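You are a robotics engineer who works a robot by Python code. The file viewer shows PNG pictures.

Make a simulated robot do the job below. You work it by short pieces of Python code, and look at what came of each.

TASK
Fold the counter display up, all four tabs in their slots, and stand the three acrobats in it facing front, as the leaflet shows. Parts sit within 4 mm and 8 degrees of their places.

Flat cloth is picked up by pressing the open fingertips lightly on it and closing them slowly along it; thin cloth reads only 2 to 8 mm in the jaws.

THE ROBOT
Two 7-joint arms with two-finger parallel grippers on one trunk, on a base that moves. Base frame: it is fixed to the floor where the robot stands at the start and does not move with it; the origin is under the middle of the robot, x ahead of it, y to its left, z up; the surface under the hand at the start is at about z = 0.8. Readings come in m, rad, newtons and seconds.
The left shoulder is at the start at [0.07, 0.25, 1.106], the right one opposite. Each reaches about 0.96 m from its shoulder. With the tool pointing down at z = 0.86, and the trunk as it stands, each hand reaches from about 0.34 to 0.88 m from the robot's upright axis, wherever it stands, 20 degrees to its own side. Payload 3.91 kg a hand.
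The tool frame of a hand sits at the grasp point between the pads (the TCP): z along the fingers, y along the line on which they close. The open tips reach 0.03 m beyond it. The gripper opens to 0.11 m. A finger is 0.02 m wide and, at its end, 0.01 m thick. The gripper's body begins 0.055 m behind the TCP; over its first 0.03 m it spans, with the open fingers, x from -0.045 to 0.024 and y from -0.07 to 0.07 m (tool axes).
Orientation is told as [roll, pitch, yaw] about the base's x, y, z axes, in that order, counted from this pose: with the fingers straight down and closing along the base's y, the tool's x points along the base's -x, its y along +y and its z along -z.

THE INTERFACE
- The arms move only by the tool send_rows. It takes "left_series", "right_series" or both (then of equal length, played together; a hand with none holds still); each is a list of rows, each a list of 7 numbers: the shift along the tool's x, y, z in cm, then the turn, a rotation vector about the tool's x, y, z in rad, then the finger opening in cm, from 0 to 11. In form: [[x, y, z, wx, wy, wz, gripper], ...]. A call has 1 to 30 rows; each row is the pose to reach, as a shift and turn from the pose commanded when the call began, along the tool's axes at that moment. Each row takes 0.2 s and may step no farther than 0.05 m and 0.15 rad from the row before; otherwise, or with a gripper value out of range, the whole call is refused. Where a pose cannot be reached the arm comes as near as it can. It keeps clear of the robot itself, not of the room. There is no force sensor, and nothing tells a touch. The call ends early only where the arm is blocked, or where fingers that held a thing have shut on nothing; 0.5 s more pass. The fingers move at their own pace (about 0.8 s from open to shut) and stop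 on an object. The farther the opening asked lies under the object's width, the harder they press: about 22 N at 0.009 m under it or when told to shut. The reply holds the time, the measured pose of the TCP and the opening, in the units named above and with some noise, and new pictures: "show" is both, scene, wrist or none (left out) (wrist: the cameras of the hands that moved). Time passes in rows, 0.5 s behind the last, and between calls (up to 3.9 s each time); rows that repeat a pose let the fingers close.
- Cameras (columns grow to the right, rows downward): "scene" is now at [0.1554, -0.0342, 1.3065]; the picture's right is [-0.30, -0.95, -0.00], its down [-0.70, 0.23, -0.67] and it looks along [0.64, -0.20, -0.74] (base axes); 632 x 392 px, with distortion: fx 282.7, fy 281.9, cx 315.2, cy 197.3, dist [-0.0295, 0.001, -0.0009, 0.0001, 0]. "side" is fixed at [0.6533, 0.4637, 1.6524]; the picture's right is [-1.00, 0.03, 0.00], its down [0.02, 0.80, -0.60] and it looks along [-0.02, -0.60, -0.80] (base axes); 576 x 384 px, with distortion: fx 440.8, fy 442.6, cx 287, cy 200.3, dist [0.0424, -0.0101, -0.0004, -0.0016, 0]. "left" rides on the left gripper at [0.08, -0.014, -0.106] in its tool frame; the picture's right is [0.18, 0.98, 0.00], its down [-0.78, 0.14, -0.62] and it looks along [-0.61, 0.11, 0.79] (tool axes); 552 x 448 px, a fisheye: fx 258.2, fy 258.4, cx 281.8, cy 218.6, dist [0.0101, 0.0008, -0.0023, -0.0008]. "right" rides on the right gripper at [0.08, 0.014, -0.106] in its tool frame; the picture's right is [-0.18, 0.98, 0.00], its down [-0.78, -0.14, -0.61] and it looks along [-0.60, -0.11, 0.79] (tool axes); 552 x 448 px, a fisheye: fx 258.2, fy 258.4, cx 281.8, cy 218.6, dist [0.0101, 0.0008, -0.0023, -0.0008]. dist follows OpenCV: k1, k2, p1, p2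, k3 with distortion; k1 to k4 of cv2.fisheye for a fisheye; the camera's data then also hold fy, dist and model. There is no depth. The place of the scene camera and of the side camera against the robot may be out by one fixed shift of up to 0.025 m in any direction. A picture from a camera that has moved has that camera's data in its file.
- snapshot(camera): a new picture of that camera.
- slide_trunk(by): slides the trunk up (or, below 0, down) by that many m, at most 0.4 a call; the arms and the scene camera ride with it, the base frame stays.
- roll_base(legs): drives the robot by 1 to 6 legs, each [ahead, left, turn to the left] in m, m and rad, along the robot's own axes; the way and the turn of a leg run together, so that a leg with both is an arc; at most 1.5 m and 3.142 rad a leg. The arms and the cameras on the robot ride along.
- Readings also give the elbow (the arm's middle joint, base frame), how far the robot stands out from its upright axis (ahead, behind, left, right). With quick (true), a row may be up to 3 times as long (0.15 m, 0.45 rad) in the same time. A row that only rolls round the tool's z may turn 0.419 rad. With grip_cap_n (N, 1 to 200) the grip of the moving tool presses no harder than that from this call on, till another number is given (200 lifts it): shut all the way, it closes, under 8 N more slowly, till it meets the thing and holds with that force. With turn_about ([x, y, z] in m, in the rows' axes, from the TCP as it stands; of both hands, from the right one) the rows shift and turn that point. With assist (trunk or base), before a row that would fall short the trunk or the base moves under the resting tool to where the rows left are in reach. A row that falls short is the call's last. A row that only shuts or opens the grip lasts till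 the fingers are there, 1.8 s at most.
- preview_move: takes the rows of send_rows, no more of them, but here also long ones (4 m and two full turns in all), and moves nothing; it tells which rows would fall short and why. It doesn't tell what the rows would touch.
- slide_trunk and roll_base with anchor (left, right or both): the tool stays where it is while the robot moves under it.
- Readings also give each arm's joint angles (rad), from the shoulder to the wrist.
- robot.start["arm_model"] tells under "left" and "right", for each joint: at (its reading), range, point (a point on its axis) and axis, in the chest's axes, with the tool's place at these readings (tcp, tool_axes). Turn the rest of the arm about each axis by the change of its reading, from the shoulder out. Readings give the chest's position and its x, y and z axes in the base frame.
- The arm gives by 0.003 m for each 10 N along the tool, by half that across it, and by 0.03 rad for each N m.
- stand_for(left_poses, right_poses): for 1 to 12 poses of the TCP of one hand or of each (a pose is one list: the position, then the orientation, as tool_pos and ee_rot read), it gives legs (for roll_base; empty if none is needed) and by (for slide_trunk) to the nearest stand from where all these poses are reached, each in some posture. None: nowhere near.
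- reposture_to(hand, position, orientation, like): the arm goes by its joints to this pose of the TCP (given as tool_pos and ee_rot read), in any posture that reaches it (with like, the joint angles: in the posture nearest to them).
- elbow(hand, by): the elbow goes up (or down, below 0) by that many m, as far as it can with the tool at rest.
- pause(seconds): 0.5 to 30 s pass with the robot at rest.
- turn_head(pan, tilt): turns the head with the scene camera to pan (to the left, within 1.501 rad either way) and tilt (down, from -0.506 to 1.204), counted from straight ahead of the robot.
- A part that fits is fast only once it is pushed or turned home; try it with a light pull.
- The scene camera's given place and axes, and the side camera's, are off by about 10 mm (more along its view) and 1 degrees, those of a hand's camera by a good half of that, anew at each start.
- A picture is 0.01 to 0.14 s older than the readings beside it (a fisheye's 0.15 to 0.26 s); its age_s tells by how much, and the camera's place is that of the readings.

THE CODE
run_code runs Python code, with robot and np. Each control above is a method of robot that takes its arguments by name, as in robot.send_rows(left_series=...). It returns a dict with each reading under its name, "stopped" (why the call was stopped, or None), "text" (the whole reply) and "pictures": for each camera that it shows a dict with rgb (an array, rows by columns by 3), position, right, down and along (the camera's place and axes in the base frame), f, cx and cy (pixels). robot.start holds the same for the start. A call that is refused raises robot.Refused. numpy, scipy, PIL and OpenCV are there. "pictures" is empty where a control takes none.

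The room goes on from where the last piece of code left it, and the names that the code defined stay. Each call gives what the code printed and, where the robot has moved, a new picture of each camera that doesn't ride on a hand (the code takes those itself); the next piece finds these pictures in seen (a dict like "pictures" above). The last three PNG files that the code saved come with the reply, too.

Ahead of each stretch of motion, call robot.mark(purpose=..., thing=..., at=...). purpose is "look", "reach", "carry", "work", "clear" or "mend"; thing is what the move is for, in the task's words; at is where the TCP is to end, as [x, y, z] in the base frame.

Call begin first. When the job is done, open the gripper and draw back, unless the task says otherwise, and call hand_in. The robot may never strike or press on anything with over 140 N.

Request:
begin()

```text
The code runs in /workdir/runs/start0.
t: 0.0
left_tool_pos: [0.3453, 0.0302, 1.0499]
left_ee_rot: [0.002, 0.001, -0.001]
left_opening: 0.1101
left_joint angles: [1.655, 0.358, -1.215, 2.234, -1.267, 1.82, -1.213]
left_elbow: [0.4504, 0.3727, 1.1454]
right_tool_pos: [0.417, -0.4136, 1.0451]
right_ee_rot: [0.0, -0.001, 0.001]
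right_opening: 0.1101
right_joint angles: [1.115, 1.347, -0.661, 2.152, -1.393, 2.009, -2.342]
right_elbow: [0.169, -0.6405, 1.076]
trunk travel left (down, up): [-0.541, 0.399]
robot x, y, heading: [0.0015, -0.0005, -0.002]
stands out: [0.528, 0.29, 0.448, 0.719]
chest position: [0.0035, -0.0019, 1.1065]
chest axes: [[1.0, 0.0, -0.0031], [0.0, 1.0, 0.0014], [0.0031, -0.0014, 1.0]]
head pan, tilt: [-0.309, 0.829]
at 0 s; pictures: scene, side
```

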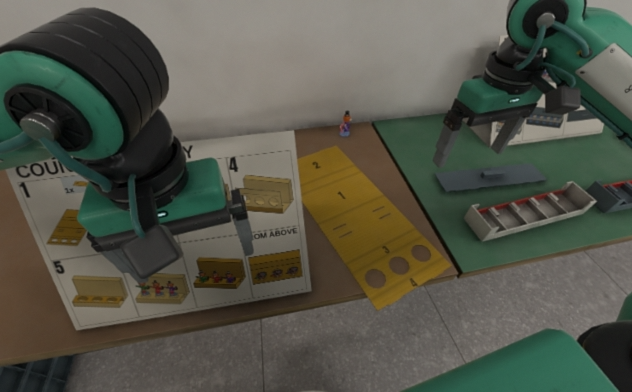

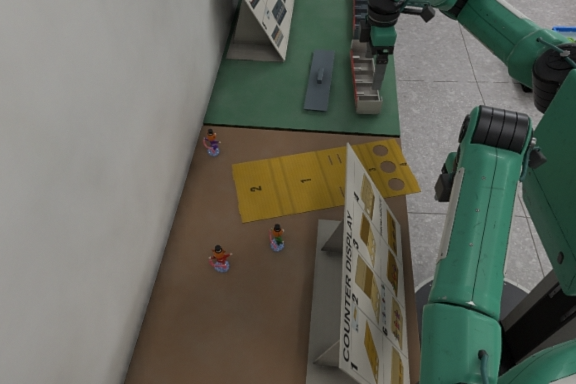

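```python
from PIL import Image
import cv2, os, json
print(robot.start.keys())
print(robot.start['arm_model'])
P={}
for c in ['scene','side','left','right']:
    r=robot.snapshot(camera=c)
    p=r['pictures'][c]
    P[c]=p
    print(c,{k:v for k,v in p.items() if k!='rgb'})
def up(rgb,name,box=None,s=2):
    im=Image.fromarray(rgb)
    if box: im=im.crop(box)
    im=im.resize((int(im.width*s),int(im.height*s)),Image.LANCZOS)
    im.save(name)
up(P['left']['rgb'],'l.png',s=2)
up(P['right']['rgb'],'r.png',s=2)
up(P['scene']['rgb'],'s.png',(0,110,470,340),s=3)
```

```text
dict_keys(['stopped', 'text', 't', 'left_tool_pos', 'left_ee_rot', 'left_opening', 'left_joint angles', 'left_elbow', 'right_tool_pos', 'right_ee_rot', 'right_opening', 'right_joint angles', 'right_elbow', 'trunk travel left (down, up)', 'robot x, y, heading', 'stands out', 'chest position', 'chest axes', 'head pan, tilt', 'pictures', 'arm_model'])
{'left': {'at': [1.6537, 0.35832, -1.2151, 2.2342, -1.26693, 1.82108, -1.21318], 'range': [[-1.15192, 2.96706], [-0.40143, 2.56563], [-2.56563, 2.56563], [0.03491, 2.51327], [-2.86234, 2.86234], [-2.00713, 2.00713], [-3.00197, 3.00197]], 'point': [[0.0666, 0.176, 0.0003], [0.0666, 0.2516, 0.0002], [0.1785, 0.2936, 0.0098], [0.4457, 0.3743, 0.0397], [0.4238, 0.2616, 0.0749], [0.3382, 0.0334, 0.1372], [0.3385, 0.0333, 0.0822]], 'axis': [[0.0, -1.0, 0.0014], [-0.086, 0.0014, 0.9963], [-0.933, -0.3508, -0.08], [0.2023, -0.3275, -0.9229], [0.3402, 0.9072, -0.2474], [0.9368, -0.3498, 0.0052], [-0.005, 0.0016, 1.0]], 'slides': [False, False, False, False, False, False, False], 'tcp': [0.3392, 0.0331, -0.0528], 'tool_axes': [[-1.0, -0.0002, -0.005], [-0.0002, 1.0, -0.0016], [0.005, -0.0016, -1.0]]}, 'right': {'at': [1.11527, 1.34774, -0.66183, 2.15199, -1.39225, 2.00887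, -2.34293], 'range': [[-1.15192, 2.96706], [-0.40143, 2.56563], [-2.56563, 2.56563], [0.03491, 2.51327], [-2.86234, 2.86234], [-2.00713, 2.00713], [-3.00197, 3.00197]], 'point': [[0.0666, -0.1728, 0.0008], [0.0666, -0.2484, 0.0009], [0.0904, -0.3655, -0.0106], [0.1638, -0.6359, -0.0283], [0.2514, -0.5737, 0.0255], [0.4098, -0.4103, 0.1327], [0.4101, -0.4104, 0.0777]], 'axis': [[0.0, -1.0, 0.0014], [-0.4371, -0.0013, -0.8994], [0.199, -0.9754, -0.0953], [-0.4233, -0.1733, 0.8892], [0.6295, 0.6496, 0.4263], [-0.7164, 0.6977, -0.0053], [0.0053, -0.0021, -1.0]], 'slides': [False, False, False, False, False, False, False], 'tcp': [0.4108, -0.4107, -0.0573], 'tool_axes': [[-1.0, 0.0001, -0.0053], [0.0001, 1.0, -0.0021], [0.0053, -0.0021, -1.0]]}}
scene {'position': array([ 0.1554, -0.0342,  1.3065]), 'right': array([-3.041e-01, -9.527e-01, -4.000e-04]), 'down': array([-0.7039,  0.225 , -0.6737]), 'along': array([ 0.6419, -0.2046, -0.739 ]), 'f': 282.7, 'cx': 315.2, 'cy': 197.3, 'fy': 281.9, 'dist': array([-0.0295,  0.001 , -0.0009,  0.0001,  0.    ]), 'model': 'radial', 'age_s': 0.041}
side {'position': array([0.6533, 0.4637, 1.6524]), 'right': array([-0.9996,  0.0279,  0.    ]), 'down': array([ 0.0222,  0.7969, -0.6037]), 'along': array([-0.0168, -0.6034, -0.7972]), 'f': 440.8, 'cx': 287.0, 'cy': 200.3, 'fy': 442.6, 'dist': array([ 0.0424, -0.0101, -0.0004, -0.0016,  0.    ]), 'model': 'radial', 'age_s': 0.041}
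left {'position': array([0.2661, 0.0152, 1.1559]), 'right': array([-0.1778,  0.9841,  0.0016]), 'down': array([0.776 , 0.1393, 0.6151]), 'along': array([ 0.6051,  0.1107, -0.7884]), 'f': 258.2, 'cx': 281.8, 'cy': 218.6, 'fy': 258.4, 'dist': array([ 0.0101,  0.0008, -0.0023, -0.0008]), 'model': 'fisheye', 'age_s': 0.21}
right {'position': array([ 0.3365, -0.3991,  1.1503]), 'right': array([ 1.795e-01,  9.838e-01, -4.000e-04]), 'down': array([ 0.7745, -0.1411,  0.6165]), 'along': array([ 0.6065, -0.1109, -0.7873]), 'f': 258.2, 'cx': 281.8, 'cy': 218.6, 'fy': 258.4, 'dist': array([ 0.0101,  0.0008, -0.0023, -0.0008]), 'model': 'fisheye', 'age_s': 0.203}
at 0 s; pictures: l.png, r.png, s.png
```

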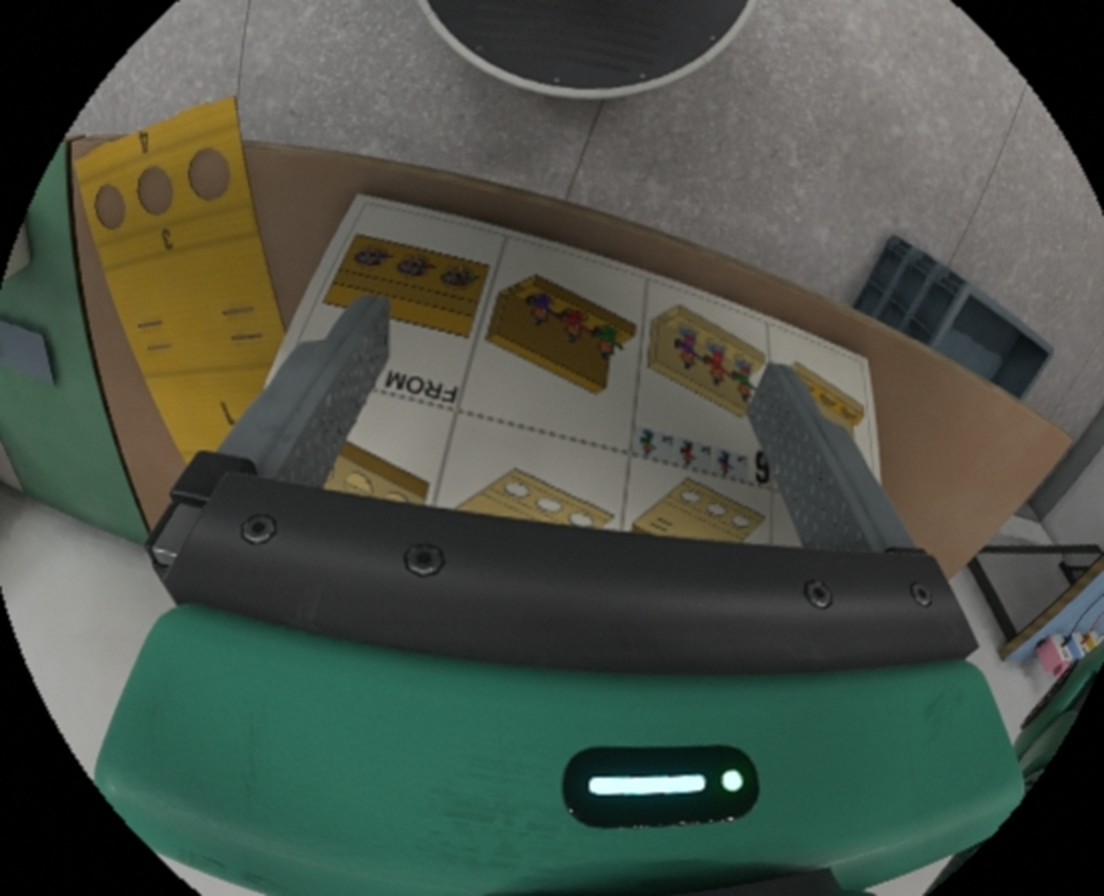

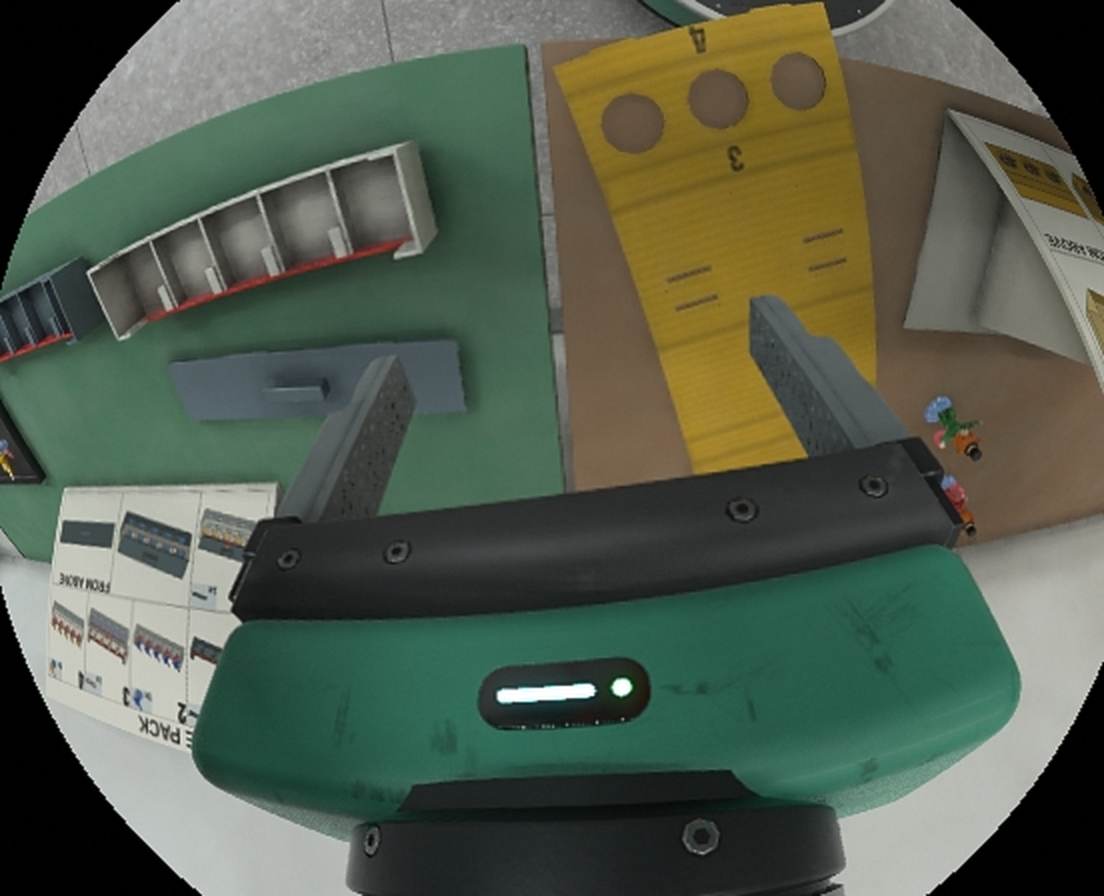

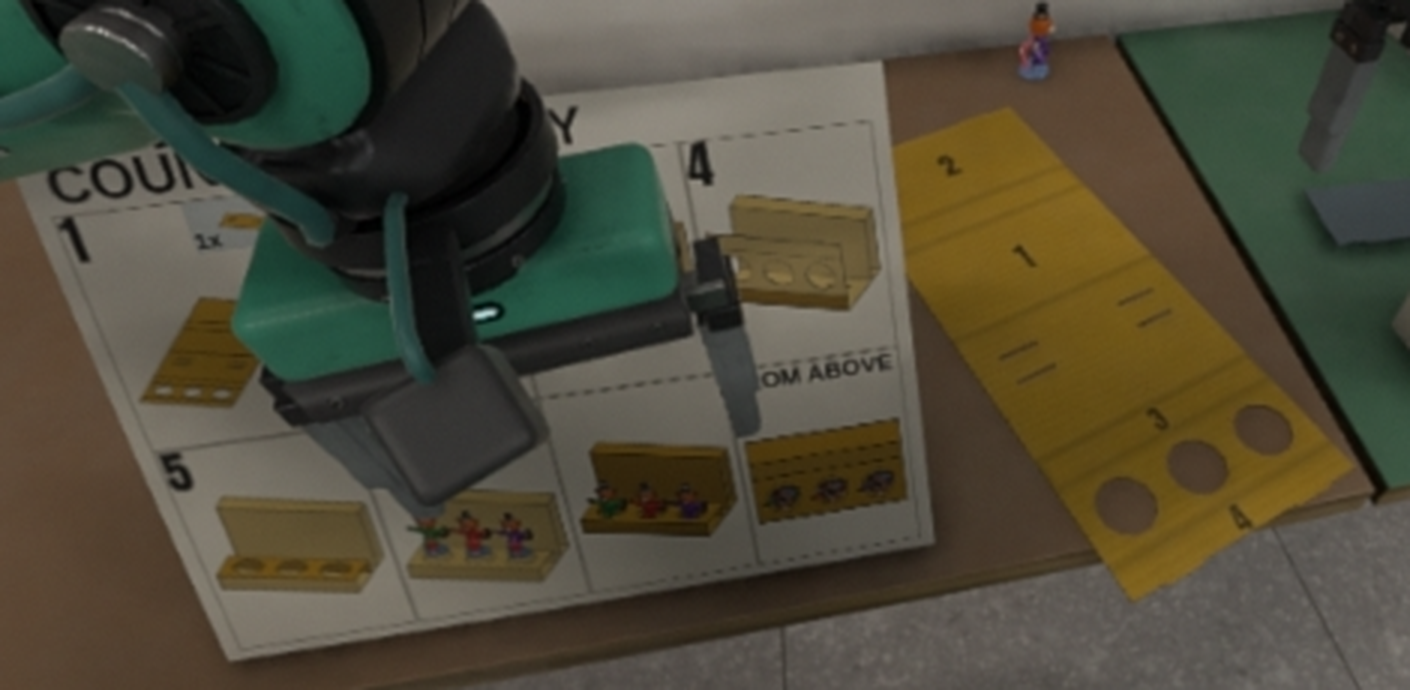

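```python
from scipy.spatial.transform import Rotation as Rot
from scipy.optimize import least_squares
import time
np.set_printoptions(precision=4,suppress=True)
def camR(p): return np.array([p['right'],p['down'],p['along']])
def proj(p,X):
    X=np.asarray(X,float); sh=X.shape[:-1]
    c=(X.reshape(-1,3)-p['position'])@camR(p).T
    d=p['dist']
    if p['model']=='fisheye':
        r=np.hypot(c[:,0],c[:,1])+1e-12; th=np.arctan2(r,c[:,2])
        td=th*(1+d[0]*th**2+d[1]*th**4+d[2]*th**6+d[3]*th**8)
        x=c[:,0]/r*td;y=c[:,1]/r*td
    else:
        z=np.maximum(c[:,2],1e-3)
        a=c[:,0]/z;b=c[:,1]/z;r2=a*a+b*b
        k=1+d[0]*r2+d[1]*r2**2+d[4]*r2**3
        x=a*k+2*d[2]*a*b+d[3]*(r2+2*a*a); y=b*k+d[2]*(r2+2*b*b)+2*d[3]*a*b
    return np.stack([p['f']*x+p['cx'],p['fy']*y+p['cy']],-1).reshape(sh+(2,))
def ray(p,uv):
    K=np.array([[p['f'],0,p['cx']],[0,p['fy'],p['cy']],[0,0,1.]])
    uv=np.asarray(uv,float).reshape(-1,1,2)
    if p['model']=='fisheye':
        x=(uv[:,0,0]-p['cx'])/p['f'];y=(uv[:,0,1]-p['cy'])/p['fy'];td=np.hypot(x,y)+1e-12;th=td.copy();d=p['dist']
        for i in range(30): th=td/(1+d[0]*th**2+d[1]*th**4+d[2]*th**6+d[3]*th**8)
        v=np.stack([np.sin(th)*x/td,np.sin(th)*y/td,np.cos(th)],-1)
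    else:
        n=cv2.undistortPoints(uv,K,np.array(p['dist'])).reshape(-1,2)
        v=np.c_[n,np.ones(len(n))]
    v=v@camR(p); return v/np.linalg.norm(v,axis=1,keepdims=True)
def onz(p,uv,z):
    v=ray(p,uv); t=(z-p['position'][2])/v[:,2]; return p['position']+v*t[:,None]
def tri(obs):
    A=np.zeros((3,3));b=np.zeros(3);L=[]
    for p,uv in obs:
        v=ray(p,uv)[0];M=np.eye(3)-np.outer(v,v);A+=M;b+=M@p['position'];L.append((M,p['position']))
    X=np.linalg.solve(A,b); return X,[round(float(np.linalg.norm(M@(X-o))),4) for M,o in L]
def snap(c,n=6):
    ps=[robot.snapshot(camera=c)['pictures'][c] for i in range(n)]
    p=dict(ps[-1]); p['rgb']=np.mean([q['rgb'].astype(np.float32) for q in ps],0).round().astype(np.uint8)
    for k in ['position','right','down','along']: p[k]=np.mean([q[k] for q in ps],0)
    return p
def rect(p,o,ex,ey,w,h,res):
    u,v=np.meshgrid(np.arange(int(w/res))*res,np.arange(int(h/res))*res)
    X=np.array(o)+u[...,None]*np.array(ex)+v[...,None]*np.array(ey)
    m=proj(p,X).astype(np.float32)
    return cv2.remap(p['rgb'],m[...,0],m[...,1],cv2.INTER_CUBIC)
P0={c:snap(c,8) for c in ['scene','side','left','right']}
print(robot.snapshot(camera='side')['text'])
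ims=[rect(P0[c],[0.9,0.0,0.8],[0,-1,0],[-1,0,0],0.45,0.65,0.0008) for c in ['scene','side','right']]
Image.fromarray(np.hstack(ims)).save('a.png')
up(P0['side']['rgb'],'b.png',(190,110,440,384),4)
```

```text
taken
at 0 s; pictures: a.png, b.png
```

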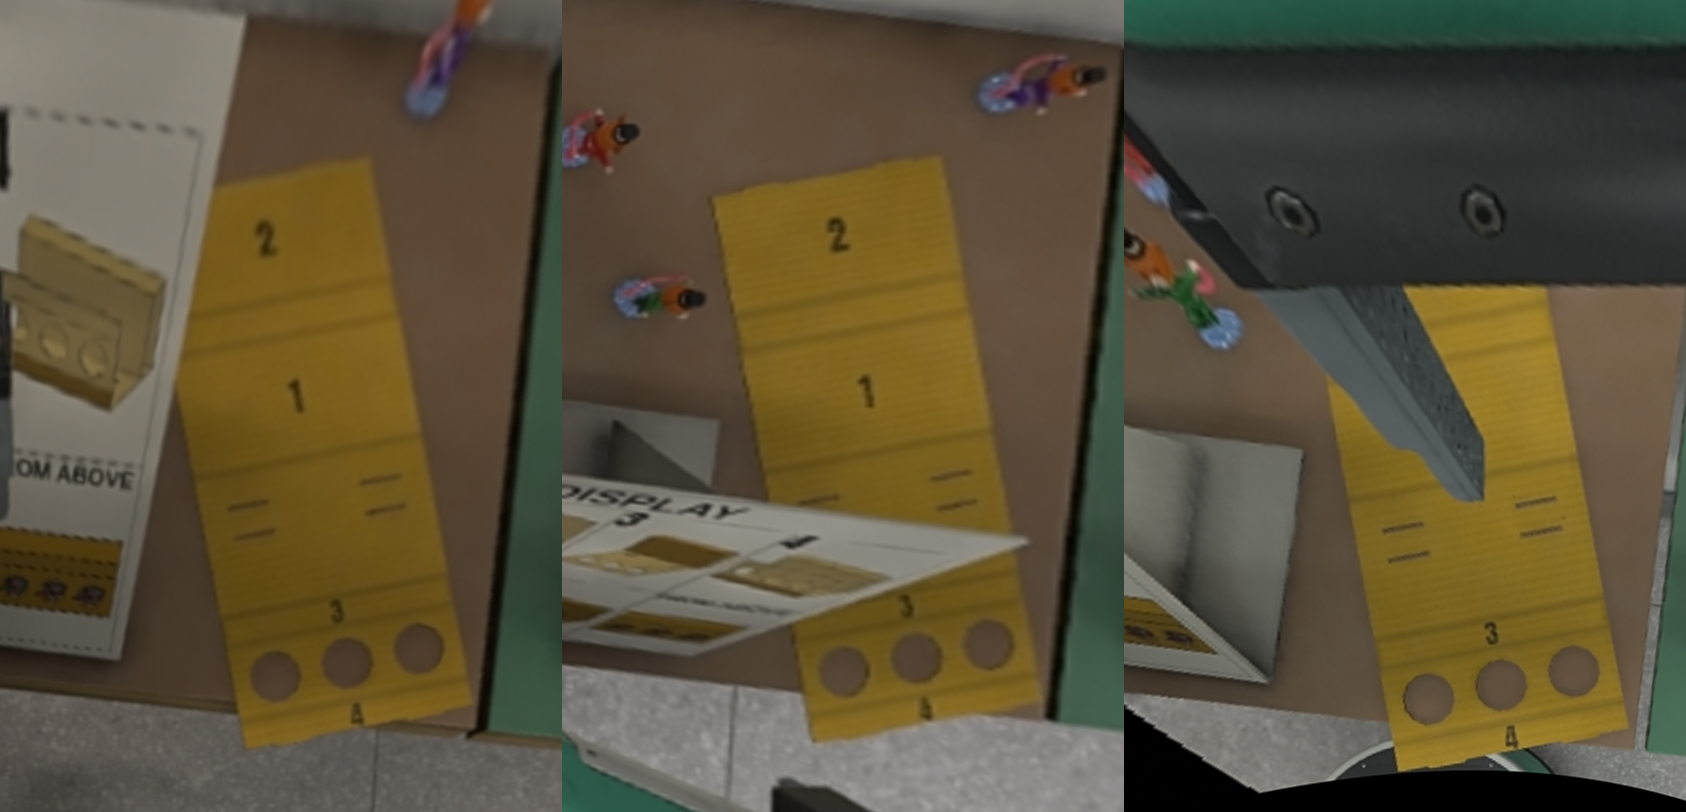

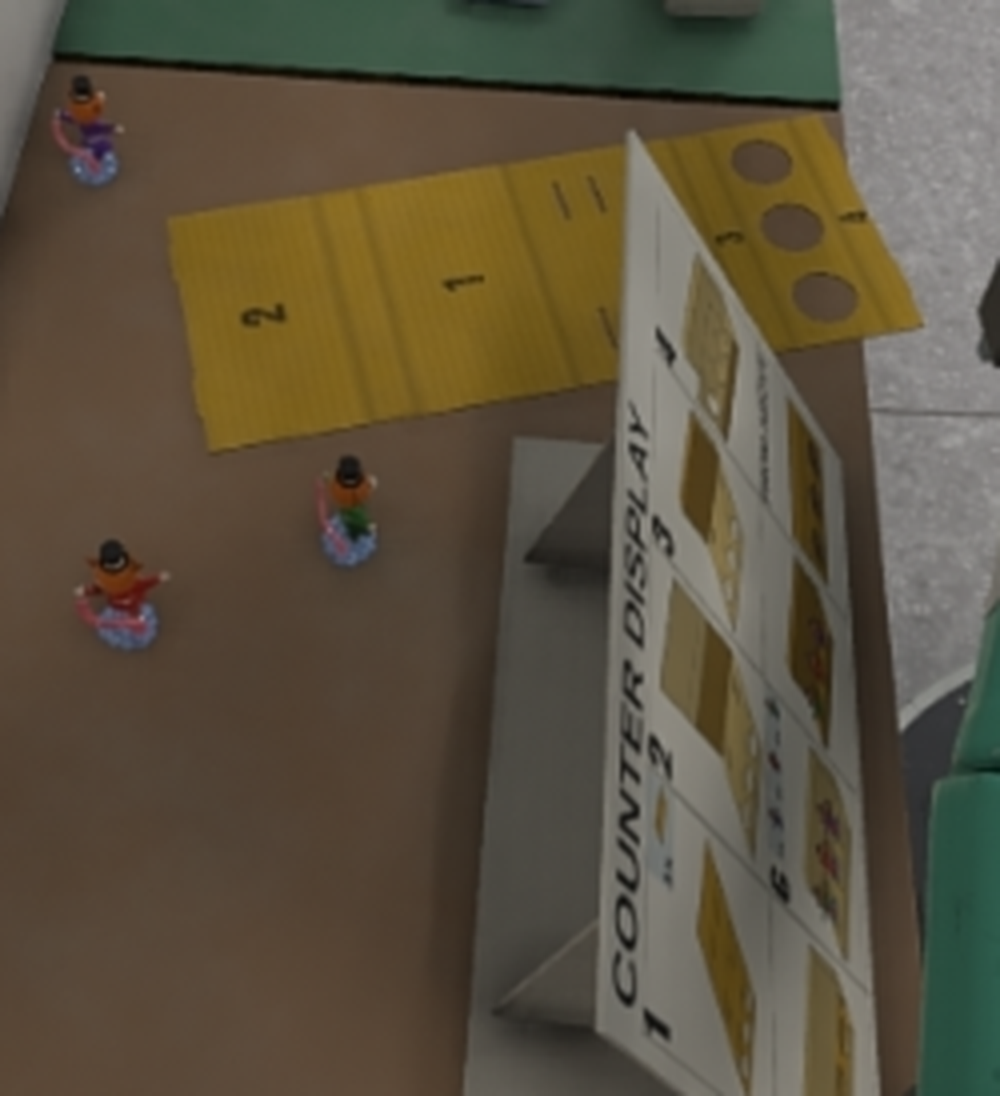

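```python
sc,sd,lf,rt=[P0[c] for c in ['scene','side','left','right']]
TR=tri([(sc,(882/3,110+61/3)),(sd,(190+632/4,110+130/4))]);print(TR)
BR=tri([(sc,(934/3,110+543/3)),(sd,(190+841/4,110+462/4)),(lf,(358/2,195/2)),(rt,(948/2,109/2))]);print(BR)
BL=tri([(sc,(229/3,110+659/3)),(lf,(866/2,357/2))]);print(BL)
TL=tri([(sc,(10/3,110+160/3)),(sd,(190+597/4,110+1030/4))]);print(TL)
ex=(BR[0]-BL[0]);W=np.linalg.norm(ex);ex/=W
ey=(BR[0]-TR[0]);H=np.linalg.norm(ey);ey/=H
print(W,H,ex,ey,ex@ey)
LO=BL[0]-ey*H-0.01*ex-0.01*ey; Lex,Ley,LW,LH=ex,ey,W,H
for c in ['scene','side','left']:
    im=rect(P0[c],LO,ex,ey,W+0.02,H+0.02,0.0003)
    Image.fromarray(np.clip(im*1.5,0,255).astype(np.uint8)).save(c+'.png')
```

```text
(array([ 0.5214, -0.1181,  1.0543]), [0.0028, 0.0028])
(array([ 0.3632, -0.1071,  0.7941]), [0.0151, 0.009, 0.0145, 0.0083])
(array([0.3862, 0.2663, 0.861 ]), [0.0065, 0.0065])
(array([0.5754, 0.2929, 1.0546]), [0.0062, 0.0062])
0.3800295393278784 0.3047622463633385 [-0.0607 -0.9825 -0.1762] [-0.5193  0.0363 -0.8538] 0.14625661187937056
at 0 s; pictures: scene.png, side.png, left.png
```

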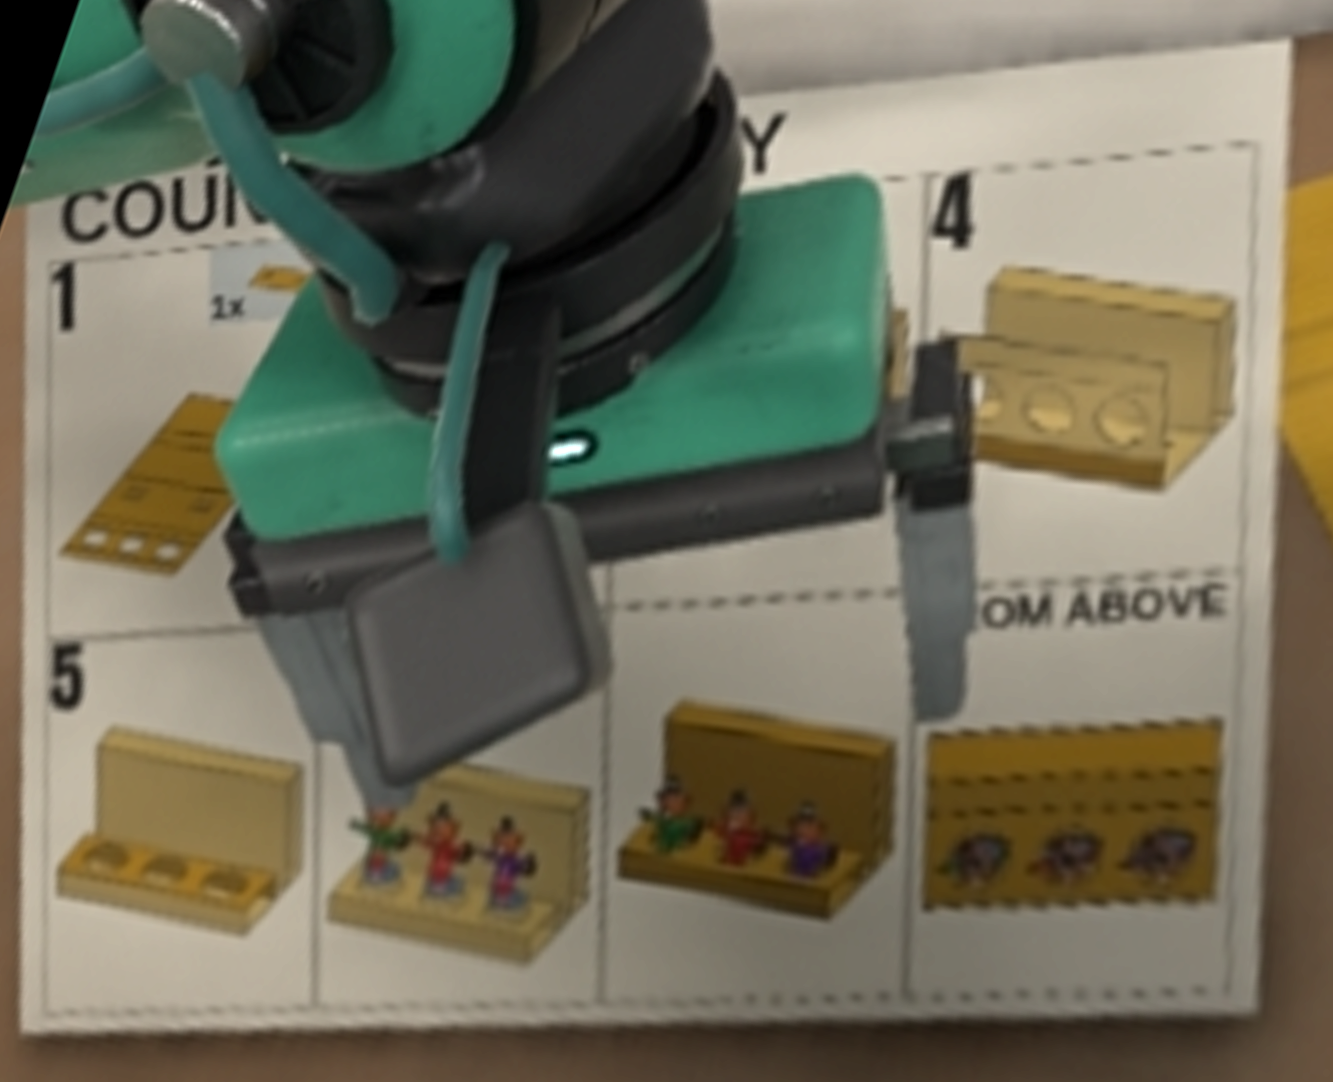

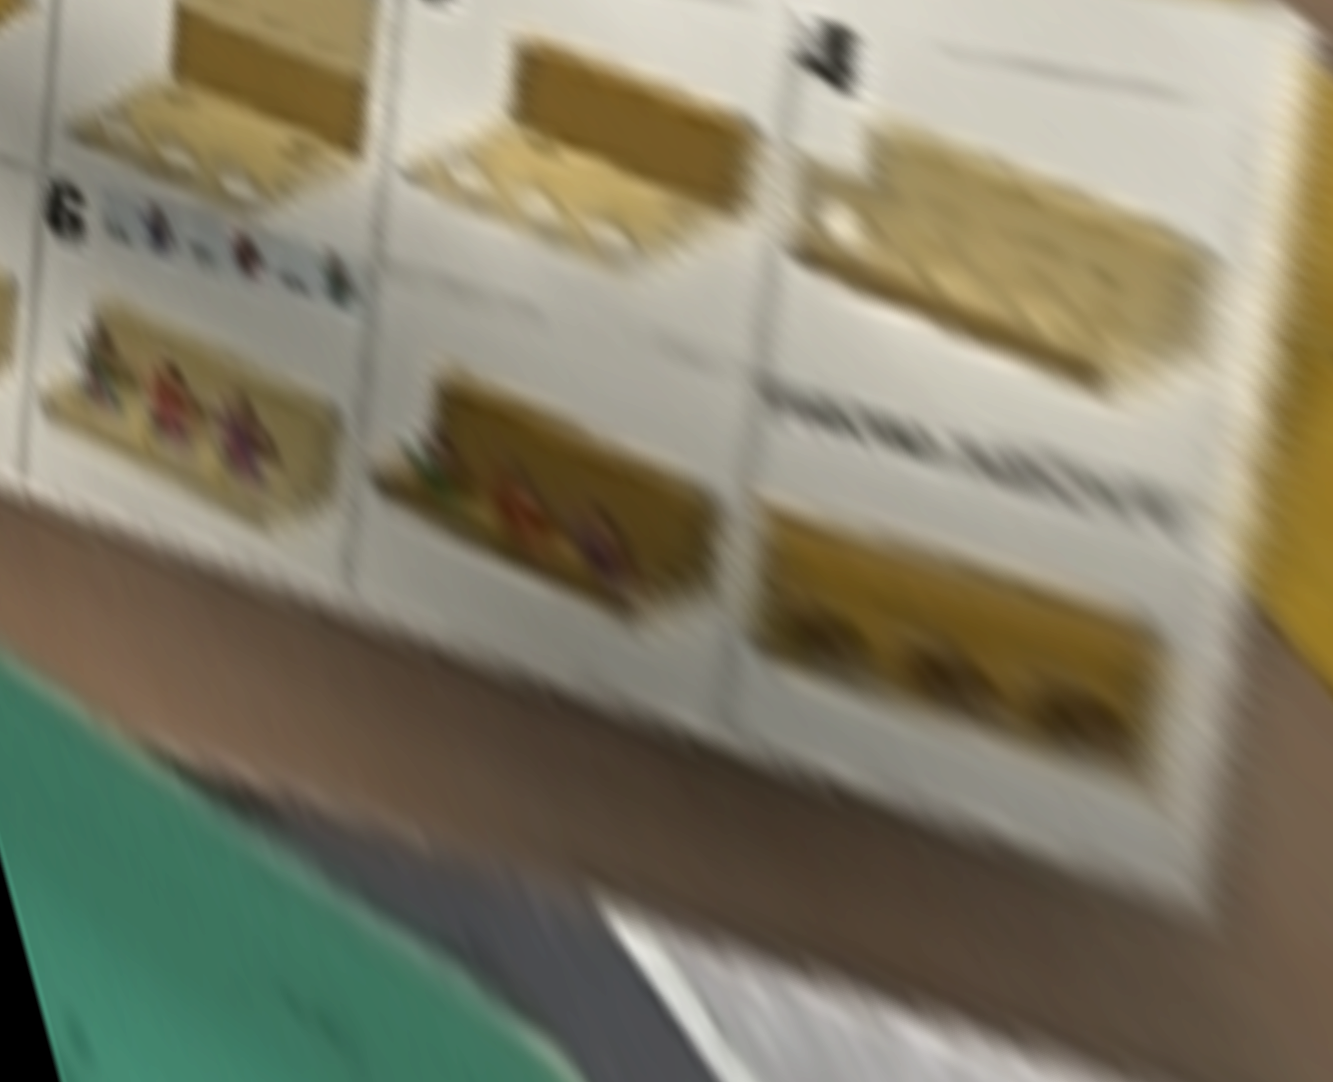

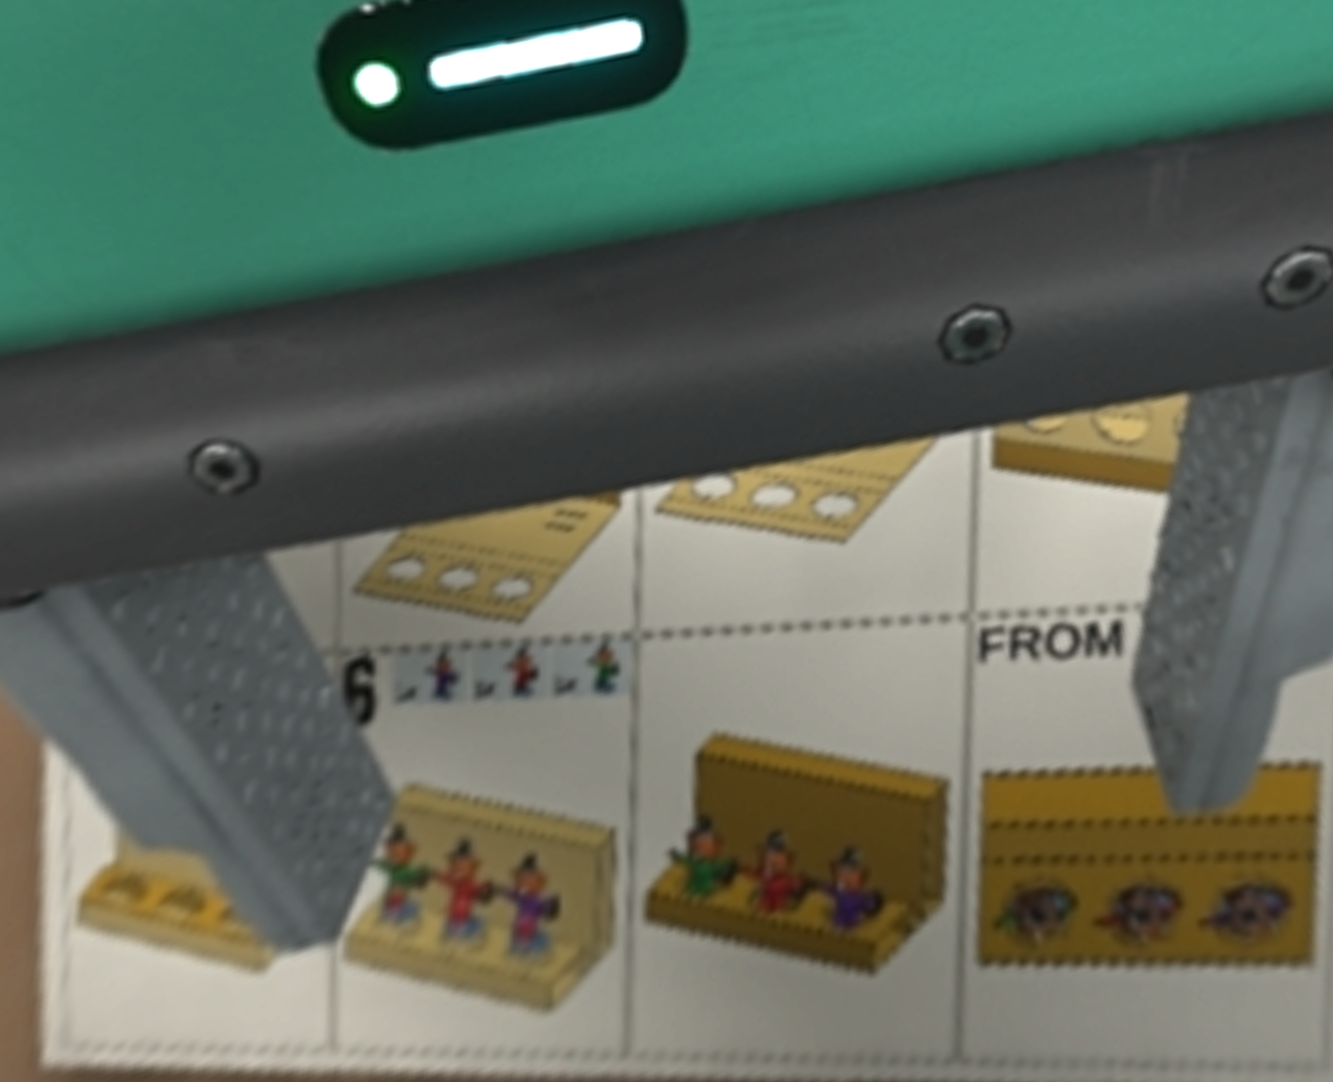

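```python
from PIL import ImageDraw
def frame(yaw): return np.array([np.cos(yaw),np.sin(yaw),0]),np.array([-np.sin(yaw),np.cos(yaw),0])
O=np.array([0.535,-0.25,0.8]); U,V=frame(np.radians(10.5))
def rectb(p,O,U,V,u0,u1,v0,v1,res,grid=0.02,gain=1.4):
    im=rect(p,O+U*u1+V*v1,-V,-U,v1-v0,u1-u0,res)
    im=Image.fromarray(np.clip(im*gain,0,255).astype(np.uint8));d=ImageDraw.Draw(im)
    if grid:
        for u in np.arange(np.ceil(u0/grid)*grid,u1,grid):
            y=(u1-u)/res;d.line([0,y,8,y],fill='white');d.text((10,y-5),'%d'%round(u*1000),fill='white')
        for v in np.arange(np.ceil(v0/grid)*grid,v1,grid):
            x=(v1-v)/res;d.line([x,0,x,8],fill='white');d.text((x-8,10),'%d'%round(v*1000),fill='white')
    return np.array(im)
ims=[rectb(P0[c],O,U,V,-0.28,0.26,-0.13,0.12,0.0005) for c in ['scene','side']]
Image.fromarray(np.hstack(ims)).save('a.png')
ims=[rectb(P0[c],O,U,V,-0.28,0.26,-0.13,0.12,0.0005) for c in ['left','right']]
Image.fromarray(np.hstack(ims)).save('b.png')
up(P0['right']['rgb'],'c.png',(260,0,470,240),5)
```

```text
at 0 s; pictures: a.png, b.png, c.png
```

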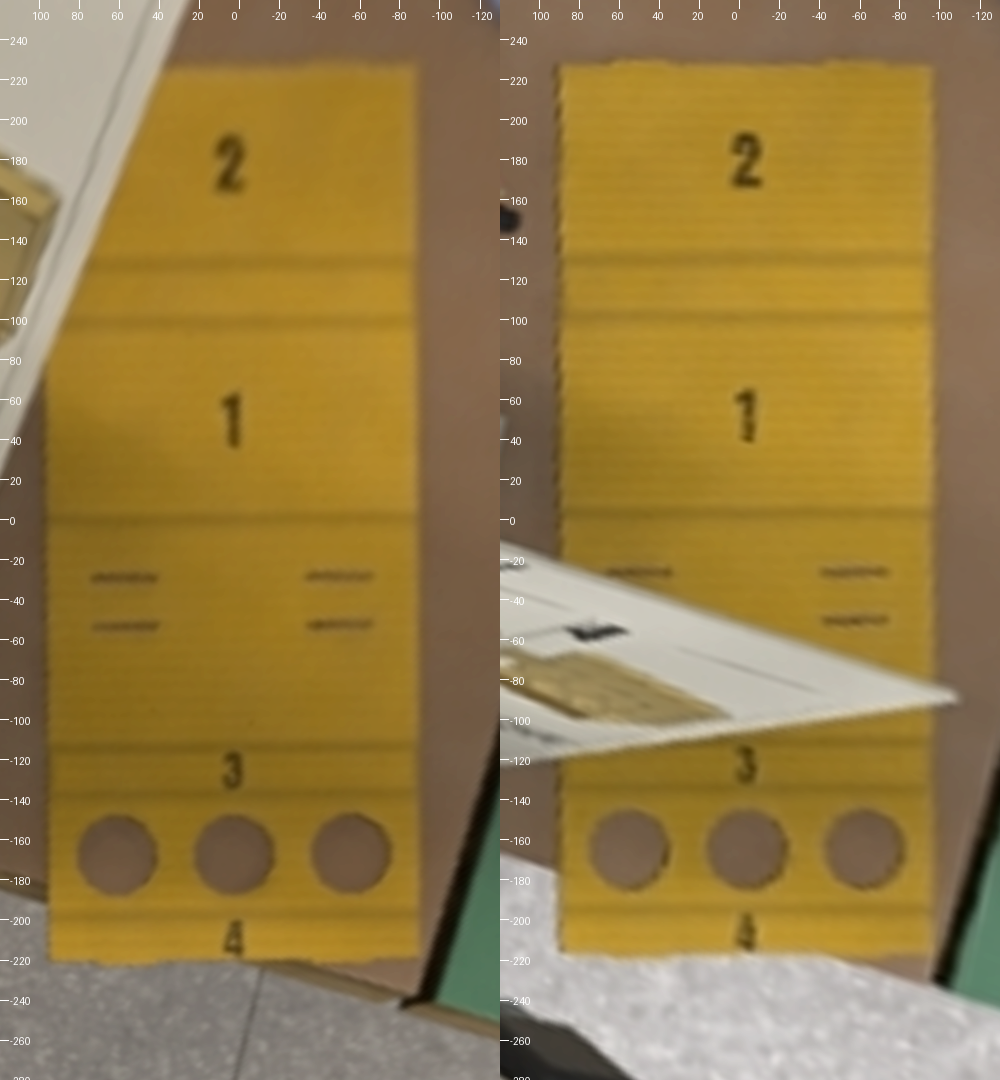

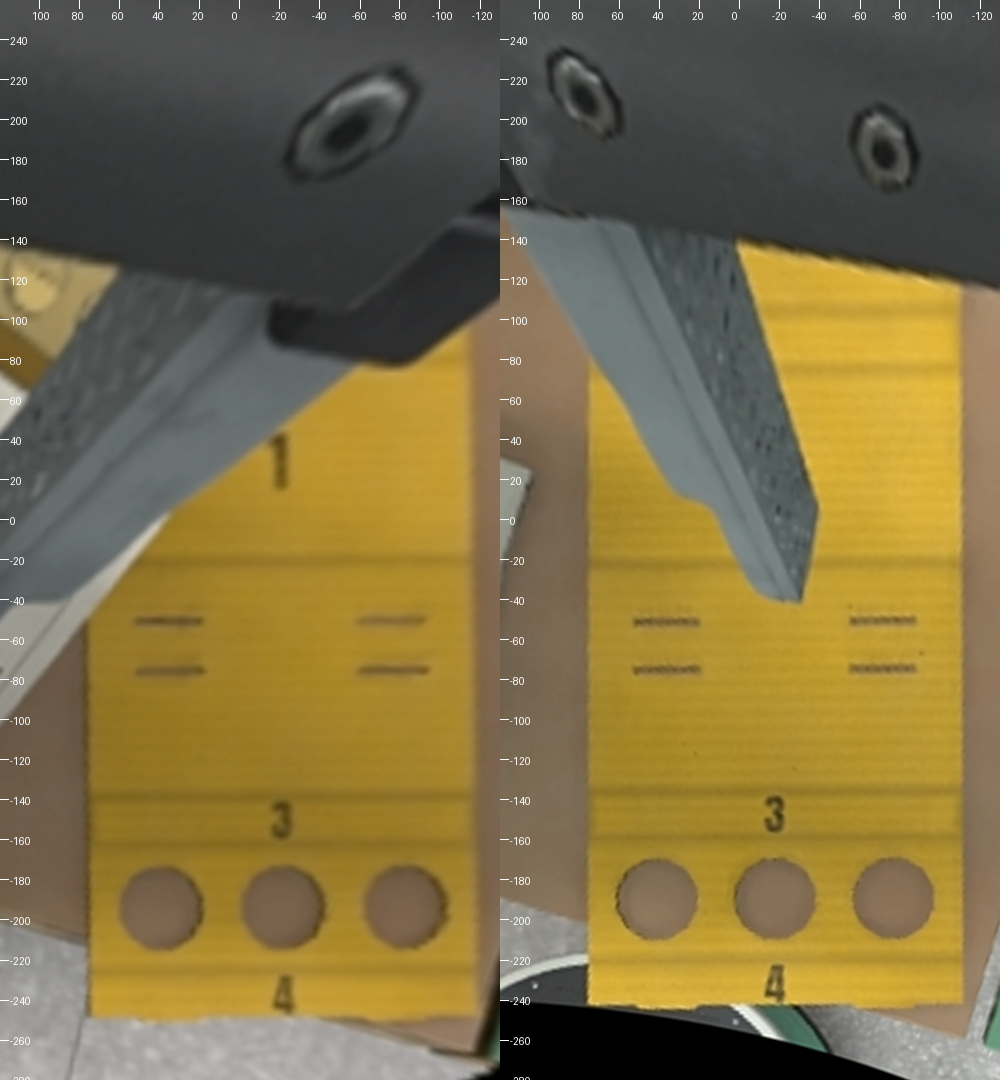

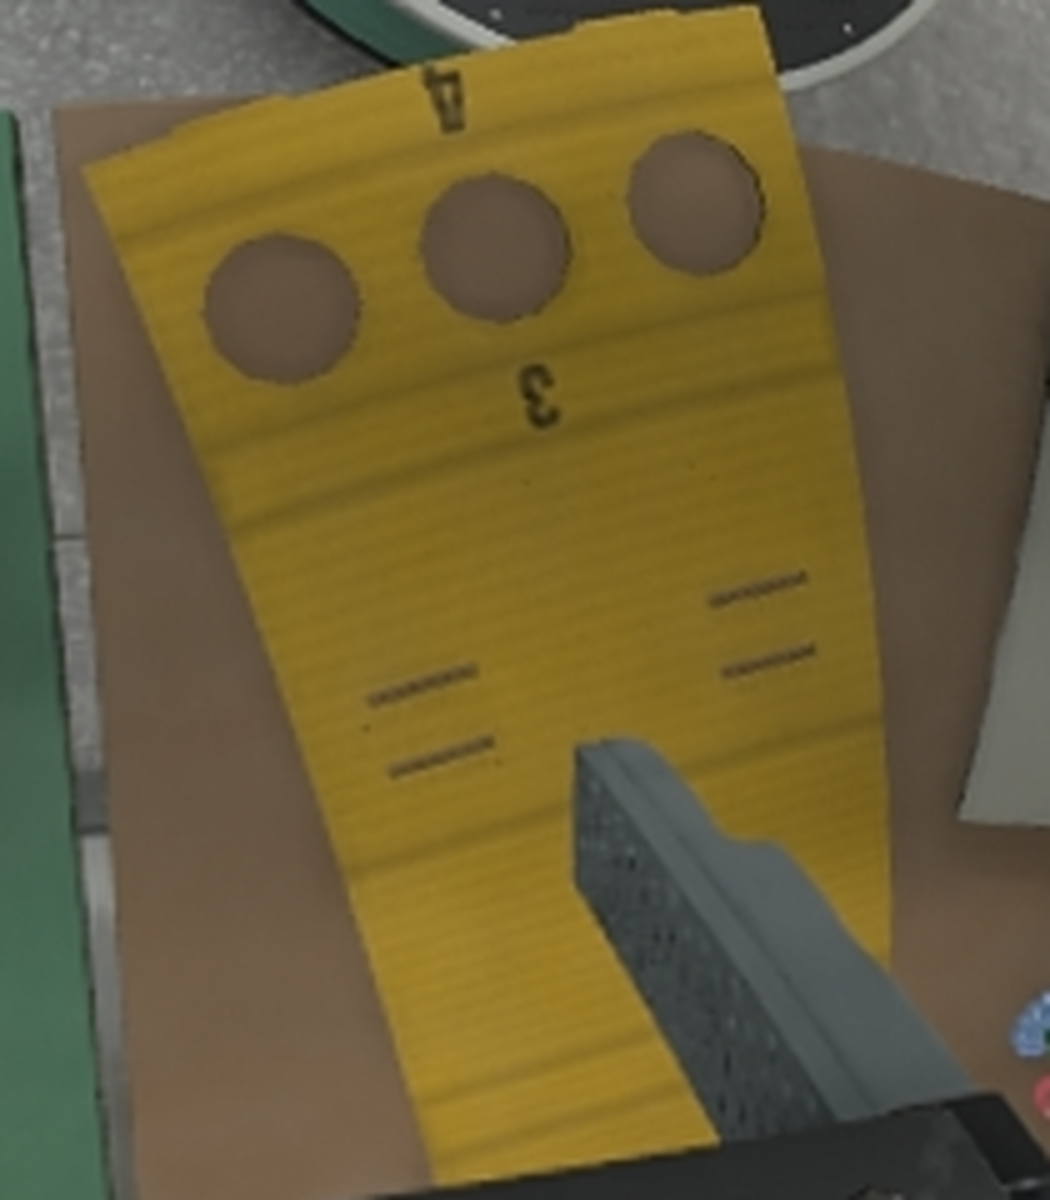

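```python
R0=np.diag([-1.,1,-1])
def Rof(rpy): return Rot.from_euler('xyz',rpy).as_matrix()@R0
def rpyof(R): return Rot.from_matrix(R@R0.T).as_euler('xyz')
S=robot.start
def tool(S,h): return np.array(S[h+'_tool_pos']),Rof(S[h+'_ee_rot'])
def finger_lines(p,R,op):
    L=[]
    for s in (1,-1):
        y=s*op/2
        L.append([[0.01,y,-0.05],[0.01,y,0.03],[-0.01,y,0.03],[-0.01,y,-0.05]])
        L.append([[0.01,y,0.03],[0.01,y+s*.01,0.03],[-0.01,y+s*.01,0.03],[-0.01,y,0.03]])
    return [p+np.array(l)@R.T for l in L]
def overlay(p,lines,box=None,s=3,gain=1.3,col='cyan',ticks=True):
    im=Image.fromarray(np.clip(p['rgb']*gain,0,255).astype(np.uint8))
    if box is None: box=(0,0,im.width,im.height)
    im=im.crop(box); im=im.resize((int(im.width*s),int(im.height*s)),Image.BICUBIC); d=ImageDraw.Draw(im)
    for l in lines:
        l=np.array(l); pts=np.concatenate([np.linspace(a,b,10) for a,b in zip(l[:-1],l[1:])])
        uv=(proj(p,pts)+0.5-np.array(box[:2]))*s-0.5
        d.line([tuple(x) for x in uv],fill=col,width=1)
    if ticks:
        st=10 if s>=5 else 20 if s>=3 else 50
        for x in range(-(-box[0]//st)*st,box[2],st):
            X=(x+.5-box[0])*s;d.line([X,0,X,6],fill='white');d.text((X-8,7),str(x),fill='white')
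        for y in range(-(-box[1]//st)*st,box[3],st):
            Y=(y+.5-box[1])*s;d.line([0,Y,6,Y],fill='white');d.text((8,Y-5),str(y),fill='white')
    return im
FL=finger_lines(*tool(S,'left'),0.11)+finger_lines(*tool(S,'right'),0.11)
def vs(ims):
    w=max(i.width for i in ims);o=Image.new('RGB',(w,sum(i.height for i in ims)));y=0
    for i in ims:o.paste(i,(0,y));y+=i.height
    return o
def hs(ims):
    h=max(i.height for i in ims);o=Image.new('RGB',(sum(i.width for i in ims),h));x=0
    for i in ims:o.paste(i,(x,0));x+=i.width
    return o
vs([overlay(P0['left'],FL[:4],(90,130,470,290),4),overlay(P0['right'],FL[4:],(110,130,490,290),4)]).save('a.png')
hs([overlay(P0['scene'],FL,(90,180,270,300),5),overlay(P0['scene'],FL,(420,70,550,190),5)]).save('b.png')
overlay(P0['side'],FL,(340,0,440,120),6).save('c.png')
for h in ['left','right']:
    p,R=tool(S,h);print(R.T@(P0[h]['position']-p),camR(P0[h])@R)
```

```text
[ 0.0793 -0.0149 -0.106 ] [[ 0.1788  0.9839  0.0005]
 [-0.7752  0.1413 -0.6156]
 [-0.6058  0.1097  0.788 ]]
[ 0.0804  0.0146 -0.1053] [[-0.1805  0.9836  0.0006]
 [-0.775  -0.1419 -0.6157]
 [-0.6056 -0.1115  0.7879]]
at 0 s; pictures: a.png, b.png, c.png
```

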